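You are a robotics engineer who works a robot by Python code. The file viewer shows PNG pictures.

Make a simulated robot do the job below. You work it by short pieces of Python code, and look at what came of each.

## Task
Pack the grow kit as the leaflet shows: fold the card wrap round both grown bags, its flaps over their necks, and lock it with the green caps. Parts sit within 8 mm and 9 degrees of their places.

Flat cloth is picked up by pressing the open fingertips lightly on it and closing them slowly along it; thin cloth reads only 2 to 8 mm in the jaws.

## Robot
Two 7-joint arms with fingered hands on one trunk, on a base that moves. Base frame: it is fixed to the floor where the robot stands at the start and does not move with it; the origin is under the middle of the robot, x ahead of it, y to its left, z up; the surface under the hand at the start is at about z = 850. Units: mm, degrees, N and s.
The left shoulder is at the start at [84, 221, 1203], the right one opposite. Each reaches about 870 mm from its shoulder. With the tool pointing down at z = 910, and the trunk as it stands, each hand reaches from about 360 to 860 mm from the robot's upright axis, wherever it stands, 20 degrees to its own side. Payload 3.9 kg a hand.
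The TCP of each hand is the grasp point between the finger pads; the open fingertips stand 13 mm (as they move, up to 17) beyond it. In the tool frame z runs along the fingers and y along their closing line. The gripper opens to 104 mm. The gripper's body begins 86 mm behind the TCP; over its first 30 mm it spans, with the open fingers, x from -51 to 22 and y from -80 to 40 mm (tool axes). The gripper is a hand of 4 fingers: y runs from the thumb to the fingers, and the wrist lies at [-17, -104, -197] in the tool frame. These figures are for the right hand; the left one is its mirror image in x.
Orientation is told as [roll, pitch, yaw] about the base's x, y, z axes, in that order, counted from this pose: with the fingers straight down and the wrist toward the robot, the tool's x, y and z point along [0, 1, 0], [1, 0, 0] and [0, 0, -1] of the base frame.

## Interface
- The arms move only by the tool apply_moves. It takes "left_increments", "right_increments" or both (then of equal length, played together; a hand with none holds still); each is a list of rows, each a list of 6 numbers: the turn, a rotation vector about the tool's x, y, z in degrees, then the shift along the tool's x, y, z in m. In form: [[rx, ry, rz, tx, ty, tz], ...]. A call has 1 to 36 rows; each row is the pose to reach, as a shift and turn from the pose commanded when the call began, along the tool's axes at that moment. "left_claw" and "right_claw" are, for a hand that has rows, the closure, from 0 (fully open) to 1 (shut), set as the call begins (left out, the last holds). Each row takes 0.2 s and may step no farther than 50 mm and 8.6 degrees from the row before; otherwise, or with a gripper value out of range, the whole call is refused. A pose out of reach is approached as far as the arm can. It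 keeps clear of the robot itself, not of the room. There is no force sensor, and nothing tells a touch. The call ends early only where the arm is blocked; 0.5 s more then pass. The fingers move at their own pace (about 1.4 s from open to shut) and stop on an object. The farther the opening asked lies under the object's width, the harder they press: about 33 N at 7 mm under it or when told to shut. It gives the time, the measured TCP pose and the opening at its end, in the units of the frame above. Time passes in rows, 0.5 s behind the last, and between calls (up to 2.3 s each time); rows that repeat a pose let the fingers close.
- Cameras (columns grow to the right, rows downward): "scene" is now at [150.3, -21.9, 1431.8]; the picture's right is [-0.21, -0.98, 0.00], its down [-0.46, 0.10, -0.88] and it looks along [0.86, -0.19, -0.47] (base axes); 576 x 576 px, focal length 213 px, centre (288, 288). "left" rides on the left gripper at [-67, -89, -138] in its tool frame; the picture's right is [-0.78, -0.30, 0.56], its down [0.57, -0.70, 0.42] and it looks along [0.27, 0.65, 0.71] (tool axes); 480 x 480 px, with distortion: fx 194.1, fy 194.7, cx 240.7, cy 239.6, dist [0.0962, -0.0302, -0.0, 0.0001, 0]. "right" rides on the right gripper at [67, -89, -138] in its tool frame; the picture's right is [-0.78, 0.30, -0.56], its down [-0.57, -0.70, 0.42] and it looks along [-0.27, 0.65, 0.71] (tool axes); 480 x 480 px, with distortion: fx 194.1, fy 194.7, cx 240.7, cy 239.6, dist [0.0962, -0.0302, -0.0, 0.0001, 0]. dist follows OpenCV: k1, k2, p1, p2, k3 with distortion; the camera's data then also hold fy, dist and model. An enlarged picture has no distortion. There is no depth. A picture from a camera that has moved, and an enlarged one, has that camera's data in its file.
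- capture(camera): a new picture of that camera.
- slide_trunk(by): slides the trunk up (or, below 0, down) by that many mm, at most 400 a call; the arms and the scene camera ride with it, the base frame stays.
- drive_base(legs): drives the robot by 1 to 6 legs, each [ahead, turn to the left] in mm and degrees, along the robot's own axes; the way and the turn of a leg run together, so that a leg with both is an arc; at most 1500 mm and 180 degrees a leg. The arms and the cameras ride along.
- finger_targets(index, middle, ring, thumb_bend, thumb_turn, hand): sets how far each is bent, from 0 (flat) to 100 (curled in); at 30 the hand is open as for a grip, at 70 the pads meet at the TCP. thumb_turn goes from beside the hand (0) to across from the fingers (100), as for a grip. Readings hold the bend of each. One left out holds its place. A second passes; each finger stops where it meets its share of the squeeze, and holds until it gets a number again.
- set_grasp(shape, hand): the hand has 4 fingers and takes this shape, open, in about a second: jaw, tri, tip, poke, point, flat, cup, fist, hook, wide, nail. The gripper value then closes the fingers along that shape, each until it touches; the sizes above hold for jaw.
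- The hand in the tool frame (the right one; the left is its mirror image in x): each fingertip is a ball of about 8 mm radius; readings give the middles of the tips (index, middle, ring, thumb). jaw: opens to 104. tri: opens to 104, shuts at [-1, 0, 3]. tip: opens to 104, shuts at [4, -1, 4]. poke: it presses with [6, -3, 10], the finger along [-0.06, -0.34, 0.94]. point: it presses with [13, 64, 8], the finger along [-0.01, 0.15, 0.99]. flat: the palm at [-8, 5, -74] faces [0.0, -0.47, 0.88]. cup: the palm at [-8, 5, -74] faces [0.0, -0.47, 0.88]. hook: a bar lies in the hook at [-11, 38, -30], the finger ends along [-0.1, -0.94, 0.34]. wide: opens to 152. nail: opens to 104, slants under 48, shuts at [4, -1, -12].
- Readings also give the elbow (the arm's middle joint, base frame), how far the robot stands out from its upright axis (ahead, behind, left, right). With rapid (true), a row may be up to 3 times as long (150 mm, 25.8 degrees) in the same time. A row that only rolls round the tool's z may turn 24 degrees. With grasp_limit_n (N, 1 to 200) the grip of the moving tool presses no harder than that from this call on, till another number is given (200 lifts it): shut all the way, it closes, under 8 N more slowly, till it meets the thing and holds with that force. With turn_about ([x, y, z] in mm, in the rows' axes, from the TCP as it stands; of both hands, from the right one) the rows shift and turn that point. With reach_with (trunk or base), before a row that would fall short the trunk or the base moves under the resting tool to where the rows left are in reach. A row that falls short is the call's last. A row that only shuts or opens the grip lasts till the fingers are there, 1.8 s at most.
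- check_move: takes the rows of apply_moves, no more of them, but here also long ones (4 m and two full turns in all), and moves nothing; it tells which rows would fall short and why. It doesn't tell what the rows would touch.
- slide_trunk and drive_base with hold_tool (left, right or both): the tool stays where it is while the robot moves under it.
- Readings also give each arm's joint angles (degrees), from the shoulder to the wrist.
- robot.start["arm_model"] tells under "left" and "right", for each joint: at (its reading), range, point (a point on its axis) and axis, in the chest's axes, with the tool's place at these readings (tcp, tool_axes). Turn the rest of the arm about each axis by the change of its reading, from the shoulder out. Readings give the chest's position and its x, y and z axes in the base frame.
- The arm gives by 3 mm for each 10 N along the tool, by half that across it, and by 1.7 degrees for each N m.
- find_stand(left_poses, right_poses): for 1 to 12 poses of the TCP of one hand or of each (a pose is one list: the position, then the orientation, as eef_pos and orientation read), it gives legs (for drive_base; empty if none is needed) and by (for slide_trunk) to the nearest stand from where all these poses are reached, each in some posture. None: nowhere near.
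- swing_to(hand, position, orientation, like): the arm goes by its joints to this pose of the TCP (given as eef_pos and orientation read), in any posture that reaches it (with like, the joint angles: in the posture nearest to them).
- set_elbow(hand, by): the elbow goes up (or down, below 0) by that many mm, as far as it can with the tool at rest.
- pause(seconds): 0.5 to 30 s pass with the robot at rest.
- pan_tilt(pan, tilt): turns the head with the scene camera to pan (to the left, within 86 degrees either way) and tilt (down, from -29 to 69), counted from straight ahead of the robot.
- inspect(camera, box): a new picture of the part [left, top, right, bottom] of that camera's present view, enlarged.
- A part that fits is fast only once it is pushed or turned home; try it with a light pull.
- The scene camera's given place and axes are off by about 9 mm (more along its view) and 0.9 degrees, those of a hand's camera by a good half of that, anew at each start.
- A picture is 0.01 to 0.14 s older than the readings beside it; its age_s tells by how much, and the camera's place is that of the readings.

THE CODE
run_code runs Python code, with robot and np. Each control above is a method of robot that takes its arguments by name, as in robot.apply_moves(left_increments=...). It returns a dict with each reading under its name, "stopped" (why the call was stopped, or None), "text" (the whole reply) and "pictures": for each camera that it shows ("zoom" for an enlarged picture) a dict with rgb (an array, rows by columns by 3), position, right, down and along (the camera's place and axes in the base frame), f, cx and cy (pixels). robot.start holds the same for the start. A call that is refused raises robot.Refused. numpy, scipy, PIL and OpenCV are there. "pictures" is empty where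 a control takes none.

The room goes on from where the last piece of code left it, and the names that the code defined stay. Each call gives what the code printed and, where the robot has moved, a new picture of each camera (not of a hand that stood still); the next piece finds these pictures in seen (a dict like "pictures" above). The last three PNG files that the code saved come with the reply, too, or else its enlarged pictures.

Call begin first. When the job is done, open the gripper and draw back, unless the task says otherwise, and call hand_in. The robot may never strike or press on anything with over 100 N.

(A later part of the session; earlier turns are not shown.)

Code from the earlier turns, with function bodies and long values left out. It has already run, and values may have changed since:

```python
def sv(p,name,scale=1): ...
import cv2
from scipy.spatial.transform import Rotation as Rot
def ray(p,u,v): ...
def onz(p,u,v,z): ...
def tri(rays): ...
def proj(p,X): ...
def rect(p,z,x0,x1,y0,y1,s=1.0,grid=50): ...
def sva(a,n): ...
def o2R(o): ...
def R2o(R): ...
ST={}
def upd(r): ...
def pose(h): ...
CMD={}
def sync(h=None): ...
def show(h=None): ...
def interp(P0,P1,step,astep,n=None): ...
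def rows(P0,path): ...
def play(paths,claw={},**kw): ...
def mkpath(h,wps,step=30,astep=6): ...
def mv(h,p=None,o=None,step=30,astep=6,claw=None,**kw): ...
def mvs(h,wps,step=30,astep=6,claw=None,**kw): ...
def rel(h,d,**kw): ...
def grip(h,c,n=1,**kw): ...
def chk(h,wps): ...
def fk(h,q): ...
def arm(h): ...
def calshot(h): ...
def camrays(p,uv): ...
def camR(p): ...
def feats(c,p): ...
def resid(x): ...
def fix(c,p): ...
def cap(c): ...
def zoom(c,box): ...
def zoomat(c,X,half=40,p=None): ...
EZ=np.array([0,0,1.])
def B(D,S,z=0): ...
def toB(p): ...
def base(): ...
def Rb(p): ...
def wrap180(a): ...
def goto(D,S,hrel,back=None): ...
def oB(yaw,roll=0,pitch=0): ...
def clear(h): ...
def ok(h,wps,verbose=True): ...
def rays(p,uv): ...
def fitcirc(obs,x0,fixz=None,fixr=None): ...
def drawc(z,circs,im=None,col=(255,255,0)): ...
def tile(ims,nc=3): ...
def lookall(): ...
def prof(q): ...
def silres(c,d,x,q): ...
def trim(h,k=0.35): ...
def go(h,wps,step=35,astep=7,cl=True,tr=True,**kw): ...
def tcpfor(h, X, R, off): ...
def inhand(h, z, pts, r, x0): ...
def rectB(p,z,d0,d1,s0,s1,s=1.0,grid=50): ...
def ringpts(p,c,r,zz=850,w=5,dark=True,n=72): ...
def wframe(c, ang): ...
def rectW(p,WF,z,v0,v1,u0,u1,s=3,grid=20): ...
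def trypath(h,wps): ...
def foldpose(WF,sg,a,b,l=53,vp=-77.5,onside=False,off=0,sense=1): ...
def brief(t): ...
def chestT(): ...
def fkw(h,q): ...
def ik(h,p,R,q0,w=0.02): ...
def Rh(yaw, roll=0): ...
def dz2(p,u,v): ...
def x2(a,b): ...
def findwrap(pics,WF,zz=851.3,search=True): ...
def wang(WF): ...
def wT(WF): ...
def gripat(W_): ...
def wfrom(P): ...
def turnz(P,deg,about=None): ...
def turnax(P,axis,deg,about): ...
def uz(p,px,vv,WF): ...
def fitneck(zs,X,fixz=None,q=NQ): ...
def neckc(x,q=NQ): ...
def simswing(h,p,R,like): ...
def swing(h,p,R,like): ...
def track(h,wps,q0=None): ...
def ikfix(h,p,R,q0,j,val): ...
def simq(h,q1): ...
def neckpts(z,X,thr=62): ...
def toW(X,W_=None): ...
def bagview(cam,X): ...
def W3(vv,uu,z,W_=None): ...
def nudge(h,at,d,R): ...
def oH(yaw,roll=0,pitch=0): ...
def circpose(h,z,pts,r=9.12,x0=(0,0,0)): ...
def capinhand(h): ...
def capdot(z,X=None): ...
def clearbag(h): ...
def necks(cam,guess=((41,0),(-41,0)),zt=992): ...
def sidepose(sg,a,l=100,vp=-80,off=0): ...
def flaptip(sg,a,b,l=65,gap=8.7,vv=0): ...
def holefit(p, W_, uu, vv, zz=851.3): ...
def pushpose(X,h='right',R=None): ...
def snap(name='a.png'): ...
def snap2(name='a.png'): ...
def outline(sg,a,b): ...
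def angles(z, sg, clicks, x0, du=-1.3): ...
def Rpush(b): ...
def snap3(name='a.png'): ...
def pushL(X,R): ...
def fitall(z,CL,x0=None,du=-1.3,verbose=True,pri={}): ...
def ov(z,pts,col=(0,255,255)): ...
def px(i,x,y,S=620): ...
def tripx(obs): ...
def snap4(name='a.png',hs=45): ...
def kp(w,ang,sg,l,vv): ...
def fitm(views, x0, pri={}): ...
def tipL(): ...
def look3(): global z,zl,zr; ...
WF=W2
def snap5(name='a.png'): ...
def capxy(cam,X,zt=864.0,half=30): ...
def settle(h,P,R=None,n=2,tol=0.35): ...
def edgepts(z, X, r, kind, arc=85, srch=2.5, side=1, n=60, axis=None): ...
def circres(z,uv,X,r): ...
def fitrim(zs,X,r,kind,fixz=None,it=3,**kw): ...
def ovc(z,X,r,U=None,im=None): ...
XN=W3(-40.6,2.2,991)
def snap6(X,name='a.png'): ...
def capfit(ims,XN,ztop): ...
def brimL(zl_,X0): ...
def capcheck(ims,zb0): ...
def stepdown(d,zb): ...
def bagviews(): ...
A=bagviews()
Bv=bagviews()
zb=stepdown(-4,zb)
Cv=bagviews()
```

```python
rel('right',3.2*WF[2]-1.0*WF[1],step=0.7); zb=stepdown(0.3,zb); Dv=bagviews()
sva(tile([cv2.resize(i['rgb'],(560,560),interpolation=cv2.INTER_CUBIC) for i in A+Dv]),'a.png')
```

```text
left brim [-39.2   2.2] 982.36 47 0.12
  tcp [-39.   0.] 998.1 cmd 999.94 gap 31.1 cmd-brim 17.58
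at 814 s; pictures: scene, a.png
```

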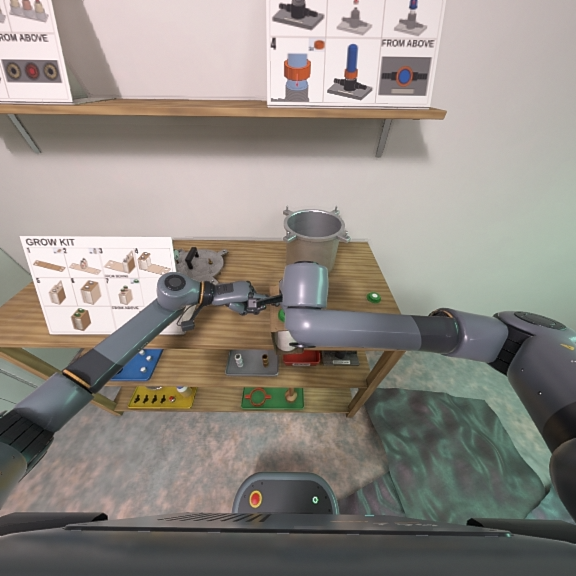

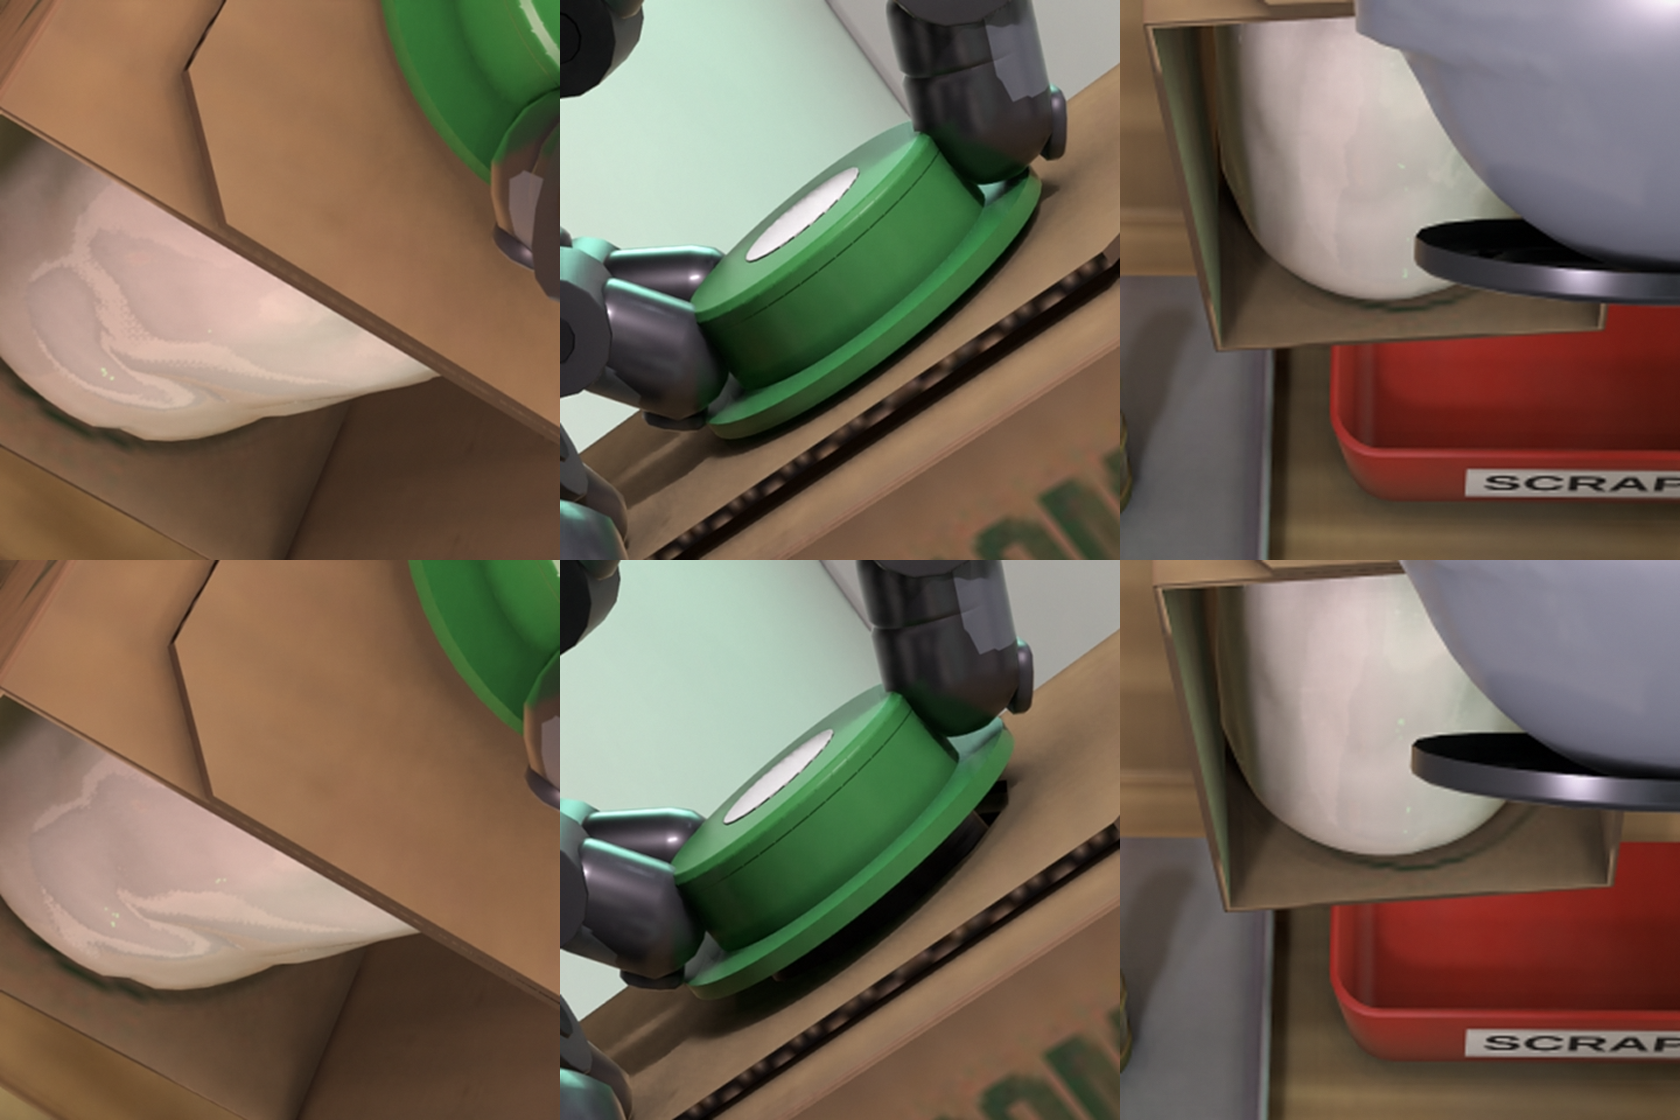

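```python
def tiltR(h,axis,deg,n=4):
    P,R=CMD[h]; return play({h:[(P,Rot.from_rotvec(np.radians(deg*t)*axis).as_matrix()@R) for t in np.linspace(0,1,n+1)[1:]]})
# rotation about v: foot (-z) goes to -u for a negative angle
print(Rot.from_rotvec(np.radians(-1.6)*WF[2]).apply(-EZ*140)@WF[1])
tiltR('right',WF[2],-1.6); Dv=bagviews(); show('right')
zz=zoomat('scene',W3(-70,0,860),18)
sva(tile([cv2.resize(i['rgb'],(800,800),interpolation=cv2.INTER_CUBIC) for i in (Dv[1],zz)],2),'a.png')
```

```text
-3.9090294212996426
right pos [ 554.6 -537.7  997.9] ori [-1.7  0.1 13.7] gap 31.2 err [ 0.2  0.9 -2. ] elb [ 428.  -921.6 1150.4] q [ 55.4  43.  -69.  126.4  29.4 -91.1  82.9]
at 815 s; pictures: scene, left, a.png
```

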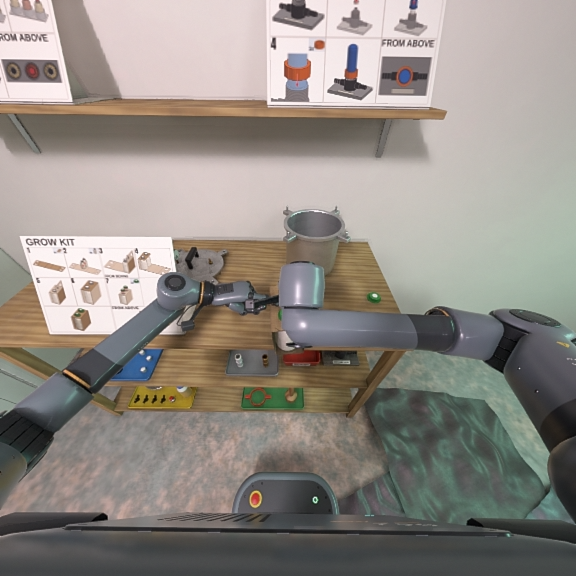

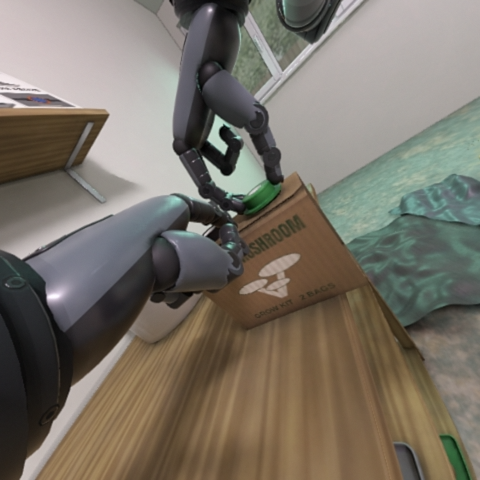

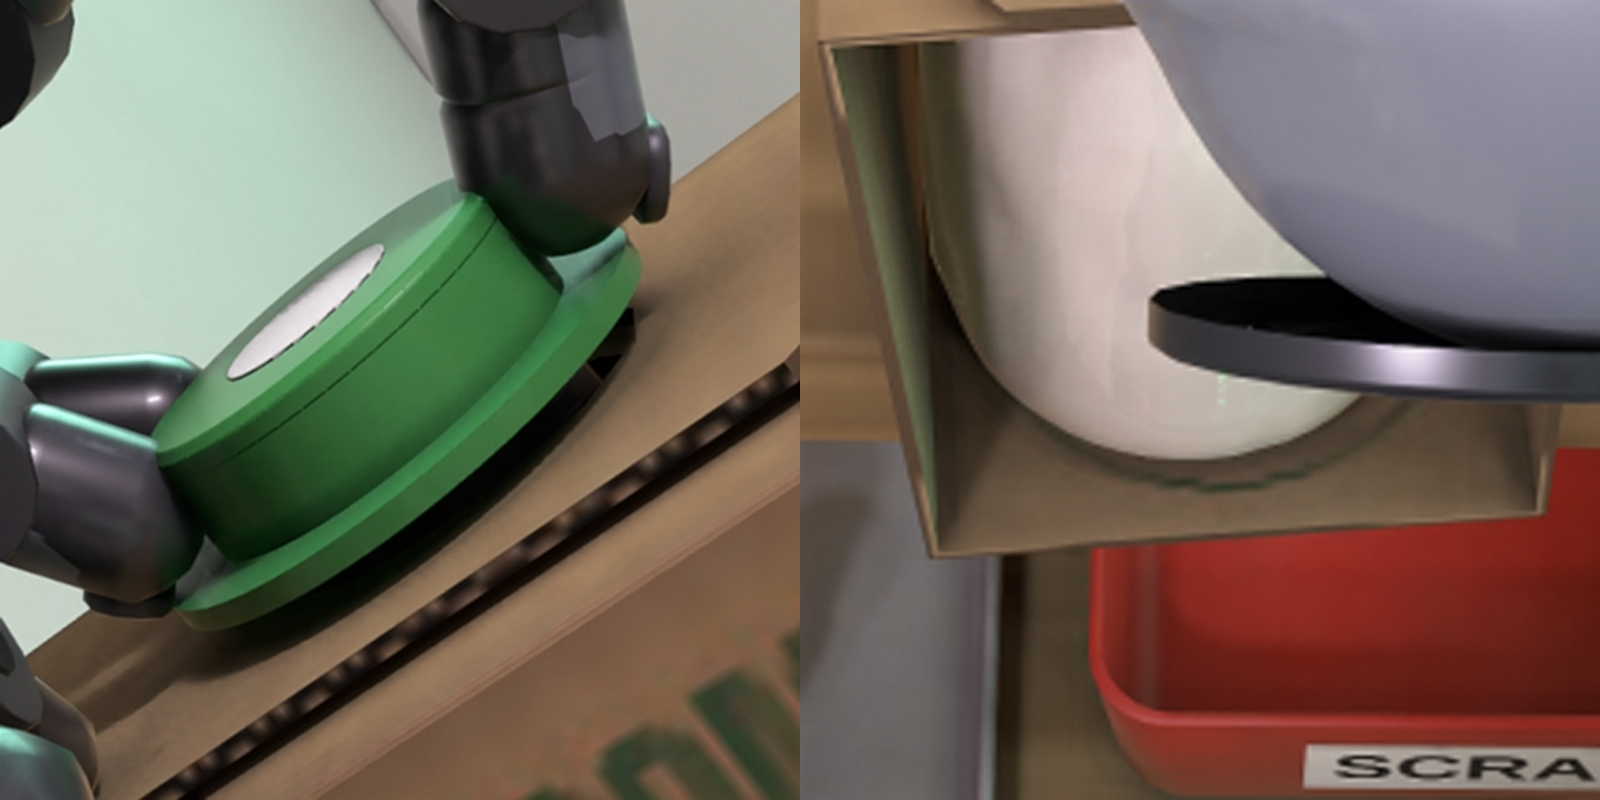

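```python
tiltR('right',WF[2],1.6)
print(toW(tipL()),tipL()[2]); rel('left',(0,0,-2.0),step=0.7); print(toW(tipL()),tipL()[2])
pl=mkpath('left',[(CMD['left'][0]-WF[1]*3.2,None)],step=0.41); pr=mkpath('right',[(CMD['right'][0]-WF[1]*3.2,None)],step=0.41)
play({'left':pl,'right':pr}); print(toW(tipL()),tipL()[2]); show()
Dv=bagviews(); zz=zoomat('scene',W3(-70,0,860),18)
sva(tile([cv2.resize(i['rgb'],(800,800),interpolation=cv2.INTER_CUBIC) for i in (Dv[1],zz)],2),'a.png')
```

```text
[-0.4 28.4] 985.5572261865192
[ 0.  27.8] 983.6526473347162
[ 1.1 25.1] 984.4572261865192
left pos [ 577.8 -449.6  952.8] ori [ -0.2 -30.2 -66.3] gap 95.8 err [0.7 1.2 1.6] elb [ 189.2 -176.4 1056.1] q [ 18.1  44.6 -27.1  88.8 -68.2  53.3 103.6]
right pos [ 555.4 -540.5  996.9] ori [-0.2 -0.1 13.6] gap 29.8 err [ 0.3  1.2 -3. ] elb [ 426.2 -926.6 1147.4] q [ 54.3  44.2 -68.2 127.1  29.3 -89.6  82.9]
at 820 s; pictures: scene, left, a.png
```

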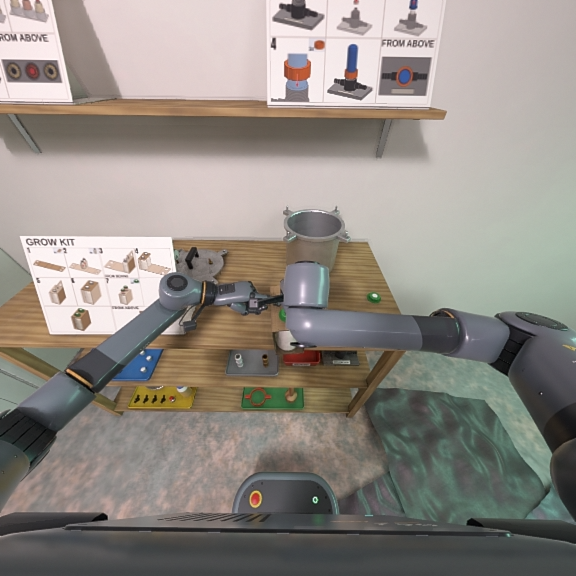

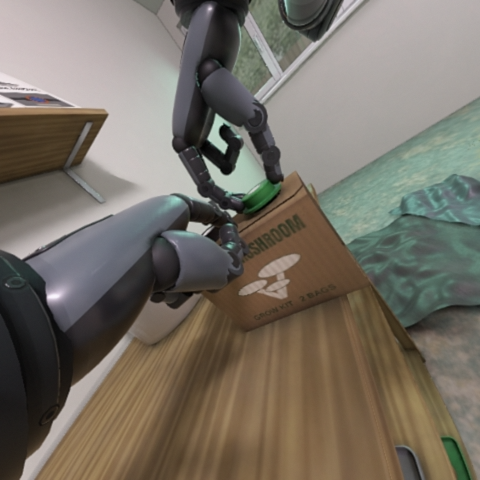

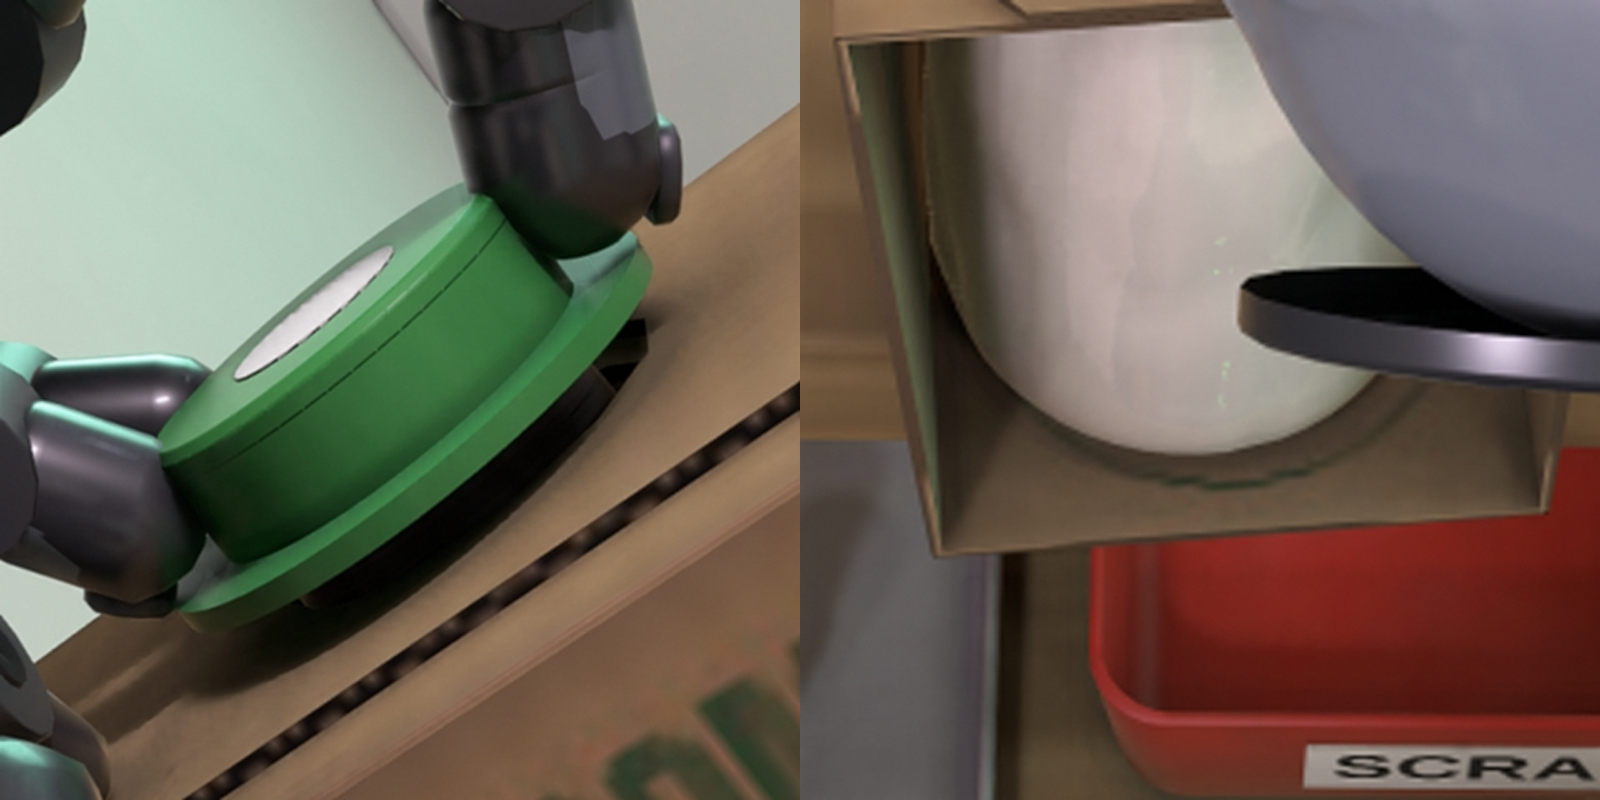

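```python
out=[]
for i in range(3):
    rel('right',WF[1]*0.8,step=0.4); out.append(zoomat('scene',W3(-70,0,860),18)); print(toW(pose('right')[0]),pose('right')[0][2])
sva(tile([cv2.resize(i['rgb'],(640,640),interpolation=cv2.INTER_CUBIC) for i in out]),'a.png')
```

```text
[-37.6  -0.9] 997.4
[-37.8  -0.7] 997.5
[-38.2  -1.2] 996.7
at 822 s; pictures: scene, left, a.png
```

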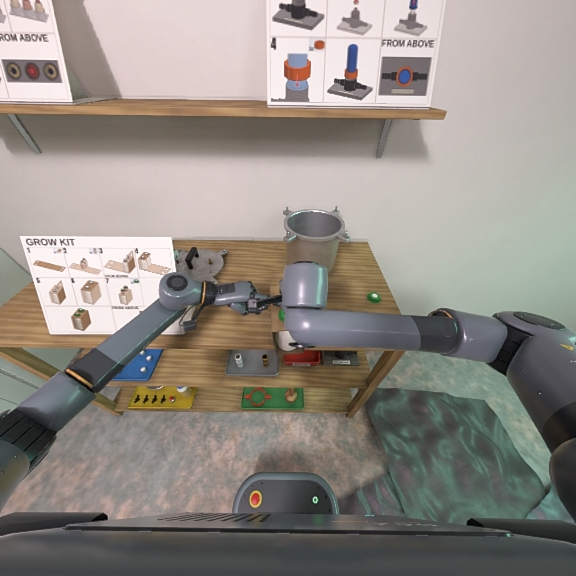

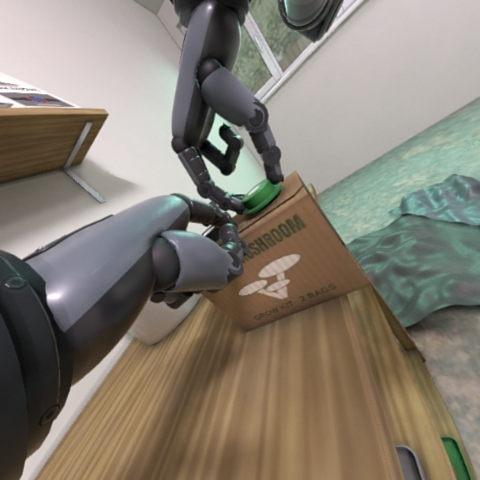

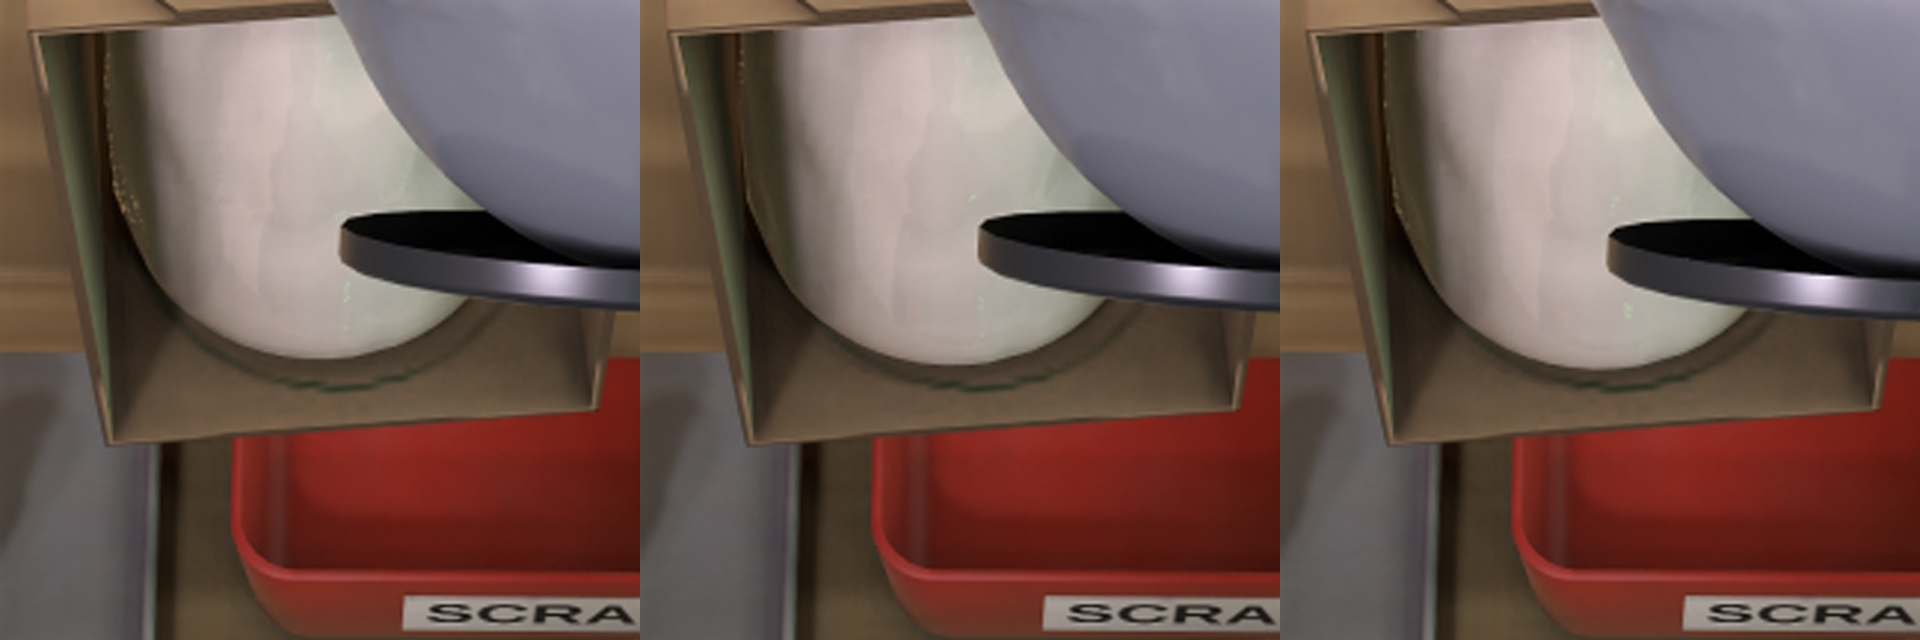

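```python
pl=mkpath('left',[(CMD['left'][0]-WF[1]*1.5,None)],step=0.19); pr=mkpath('right',[(CMD['right'][0]-WF[1]*3.0,None)],step=0.38)
play({'left':pl,'right':pr}); r=upd(robot.pause(seconds=2)); print(toW(tipL()),tipL()[2],toW(pose('right')[0]),pose('right')[0][2],ST['right_finger_gap'])
out=[zoomat('scene',W3(-70,0,860),18),zoomat('right',W3(0,0,985),75),zoomat('left',XN-EZ*6,32)]
sva(tile([cv2.resize(i['rgb'],(640,640),interpolation=cv2.INTER_CUBIC) for i in out]),'a.png')
```

```text
[ 0.9 22.7] 983.1572261865192 [-38.3  -2.4] 998.2 30.6
at 826 s; pictures: scene, left, a.png
```

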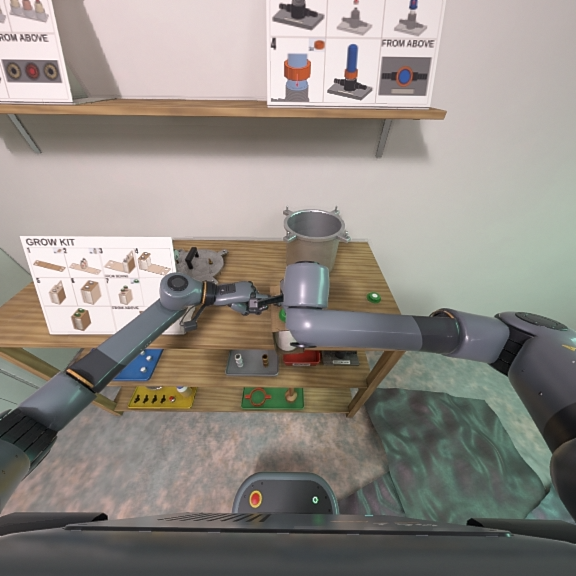

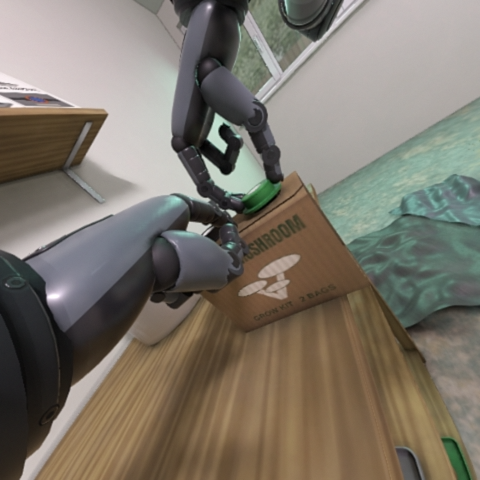

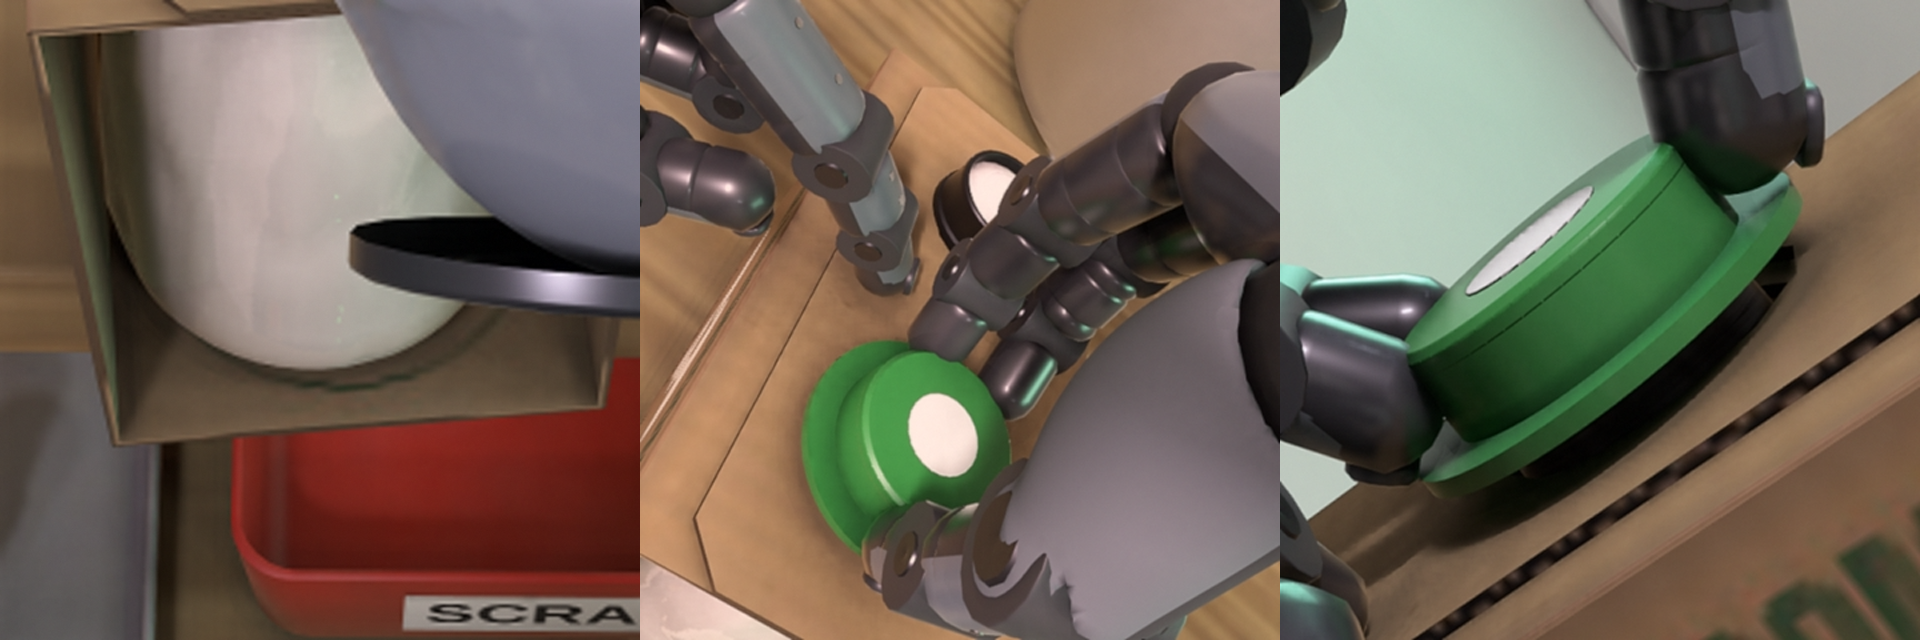

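```python
pl=mkpath('left',[(CMD['left'][0]+WF[1]*3.5+EZ*1.2,None)],step=0.47); pr=mkpath('right',[(CMD['right'][0]+WF[1]*3.5,None)],step=0.44)
play({'left':pl,'right':pr}); out=[zoomat('scene',W3(-70,0,860),18)]; print(toW(tipL()),tipL()[2],toW(pose('right')[0]),pose('right')[0][2])
for i in range(2):
    rel('right',WF[1]*1.6,step=0.4); out.append(zoomat('scene',W3(-70,0,860),18)); print(toW(pose('right')[0]),pose('right')[0][2])
sva(tile([cv2.resize(i['rgb'],(640,640),interpolation=cv2.INTER_CUBIC) for i in out]),'a.png')
```

```text
[-0.1 26.8] 984.4949241531124 [-38.5   0.1] 998.6
[-38.3   2.5] 998.3
[-37.6   2.1] 997.6
at 831 s; pictures: scene, right, a.png
```

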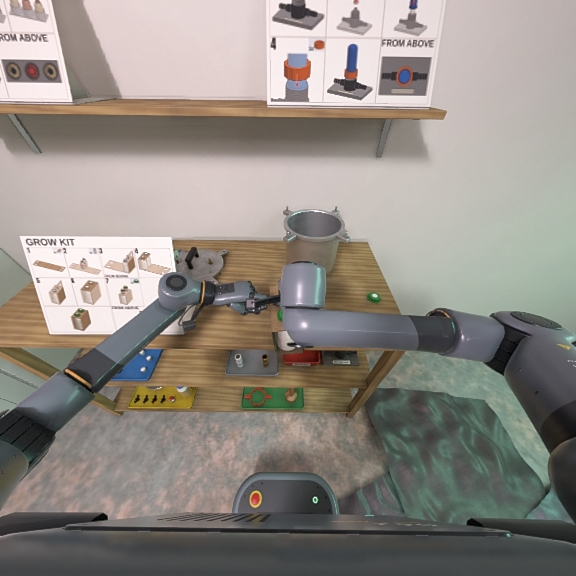

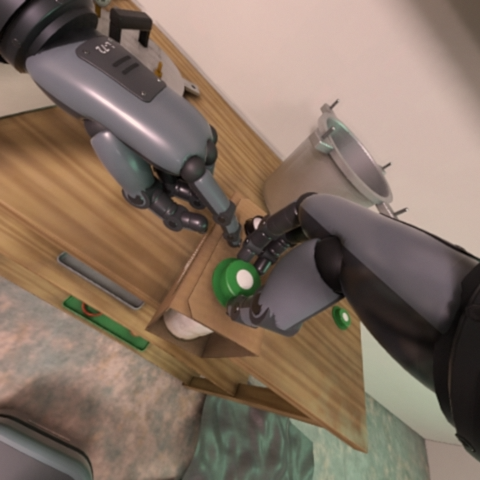

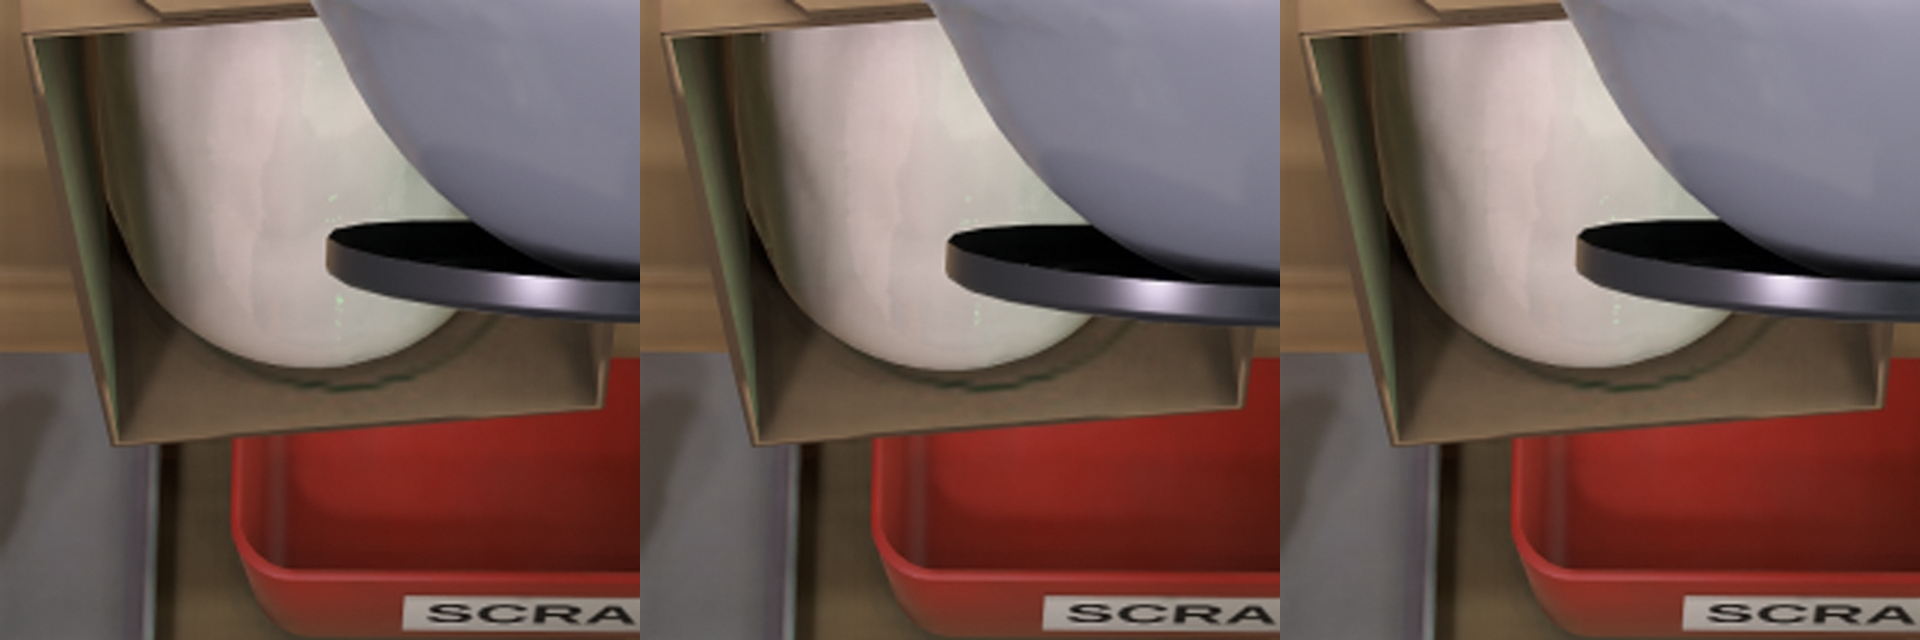

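```python
z=zoomat('scene',W3(-50,10,930),32); sva(cv2.resize(z['rgb'],(1152,1152),interpolation=cv2.INTER_CUBIC),'a.png')
zr=zoomat('right',W3(-25,10,960),125); sva(cv2.resize(zr['rgb'],(1200,1200),interpolation=cv2.INTER_CUBIC),'b.png')
zl=zoomat('left',W3(0,45,920),110); sva(cv2.resize(zl['rgb'],(960,960),interpolation=cv2.INTER_CUBIC),'c.png')
```

```text
at 831 s; pictures: a.png, b.png, c.png
```

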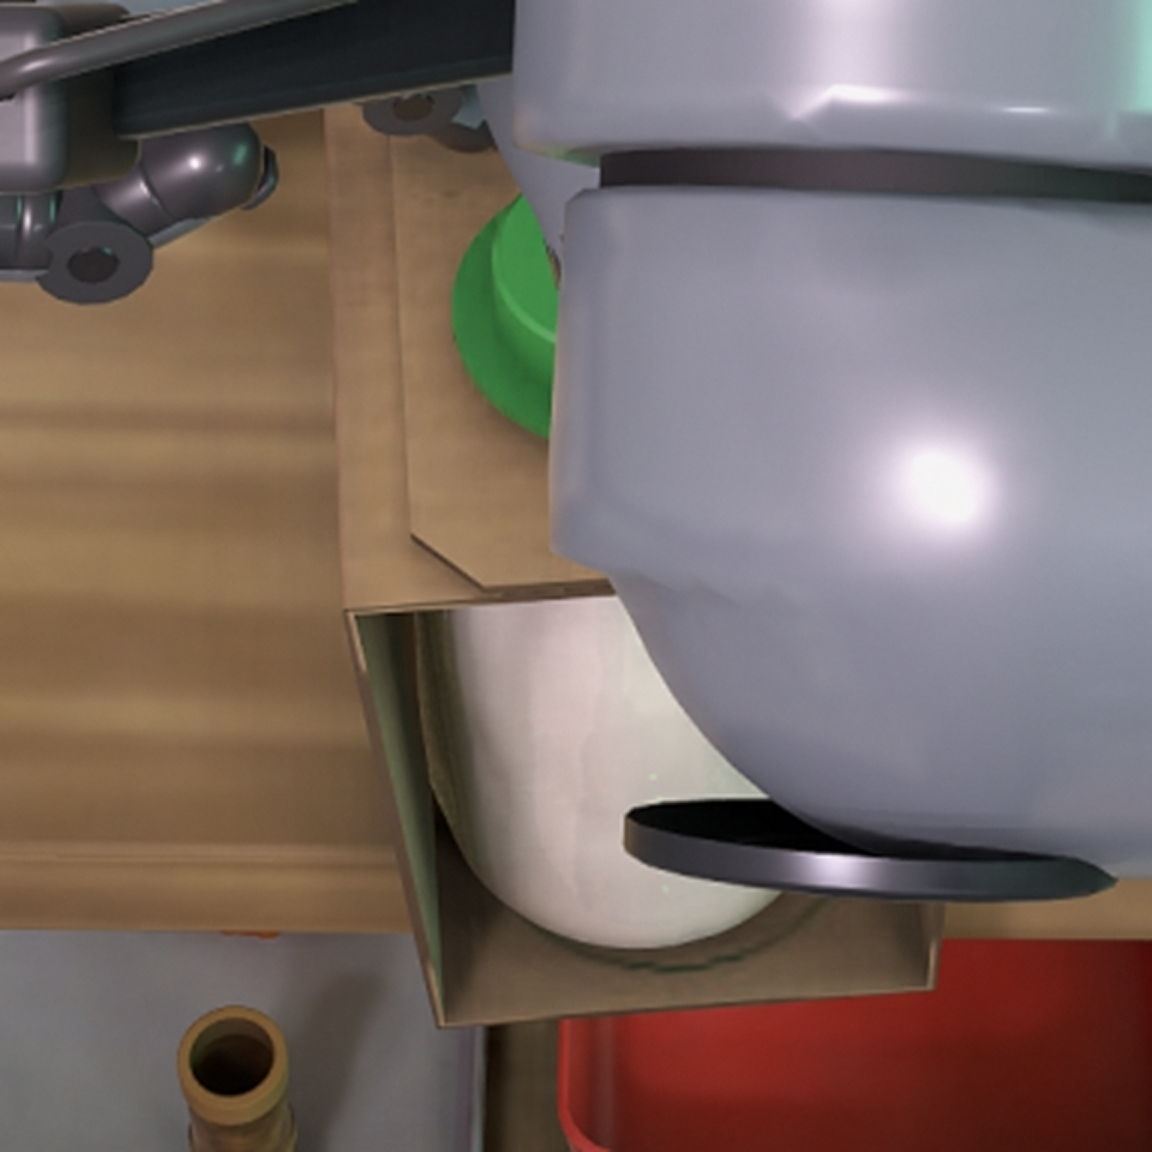

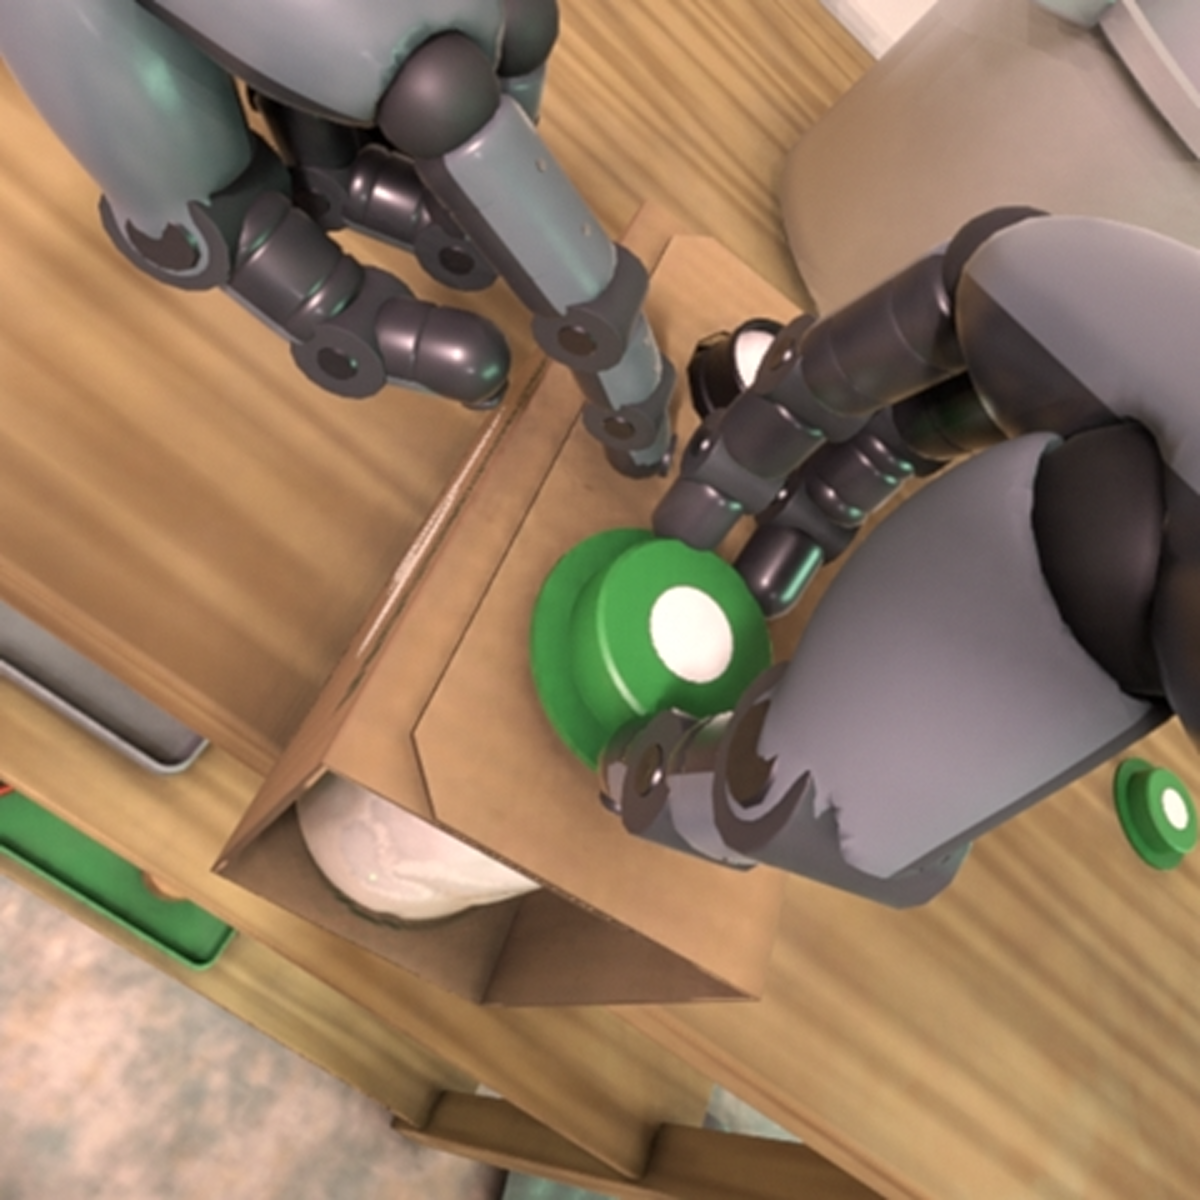

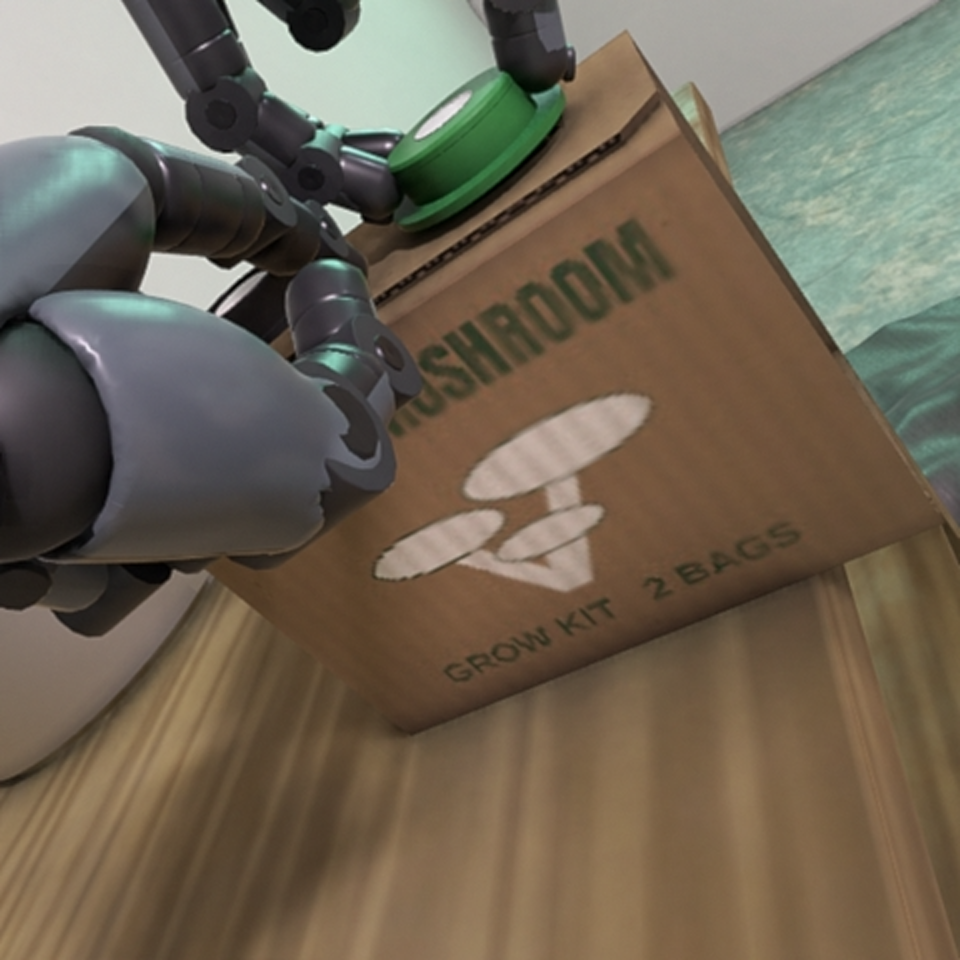

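```python
V=[(z,1152,[(1,0,-83,347,612),(1,'b',-83,440,1024),(-1,'b',-83,931,987),(-1,80,-73,411,536),(-1,70,-83,484,589)]),
   (zr,1200,[(1,0,-83,322,765),(1,0,83,645,202),(1,'b',-83,216,870),(-1,'b',-83,482,1002),(-1,0,-83,759,998),(-1,80,-73,414,735),(-1,70,-83,436,820),(-1,80,73,673,237),(-1,70,83,710,237)]),
   (zl,960,[(1,0,-83,690,135),(1,'b',-83,941,521),(1,'b',83,412,735),(-1,0,-83,628,32),(-1,70,-83,660,93),(-1,80,-73,620,137)])]
x,W2=fitm(V,[0,0,0,88,91,90,90],pri={4:(91,0.1)})
off=x[7:10]
Xs,Us,e=fitrim([z],W3(-40,2,984),26,'green',fixz=984,arc=170,n=120); print('cap (scene)',toW(Xs-off,W2),e)
print('foot',toW(onz(z,636/2,947/2,856)-off,W2),'ring',toW(onz(z,672/2,968/2,851.3)-off,W2))
print('Ltip',toW(tipL(),W2),tipL()[2])
```

```text
dv,du,dth [ 0.3 -2.7  1.9] aL,bL,aR,bR [85.4 91.  91.3 88.1] offs [-0.1 -0.5 -1.   0.3 -0.1 -0.5 -0.2  0.6 -1.6] maxres 0.92
cap (scene) [-40.3   7.7] 0.199
foot [-75.1   7.8] ring [-76.9   1.9]
Ltip [ 1.1 27.9] 985.4217052168588
at 831 s; pictures: none, as the robot has not moved
```

```python
WF=W2
pl=mkpath('left',[(CMD['left'][0]-WF[1]*3.5+EZ*0.8,None)],step=0.45); pr=mkpath('right',[(CMD['right'][0]-WF[1]*5.6,None)],step=0.7)
play({'left':pl,'right':pr}); print(toW(tipL()),tipL()[2],toW(pose('right')[0]),pose('right')[0][2],ST['right_finger_gap'])
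z=zoomat('scene',W3(-60,5,900),26); sva(cv2.resize(z['rgb'],(1152,1152),interpolation=cv2.INTER_CUBIC),'a.png')
```

```text
[ 1.4 24.9] 985.8217052168587 [-39.5   1.1] 998.5 30.3
at 833 s; pictures: scene, right, left, a.png
```

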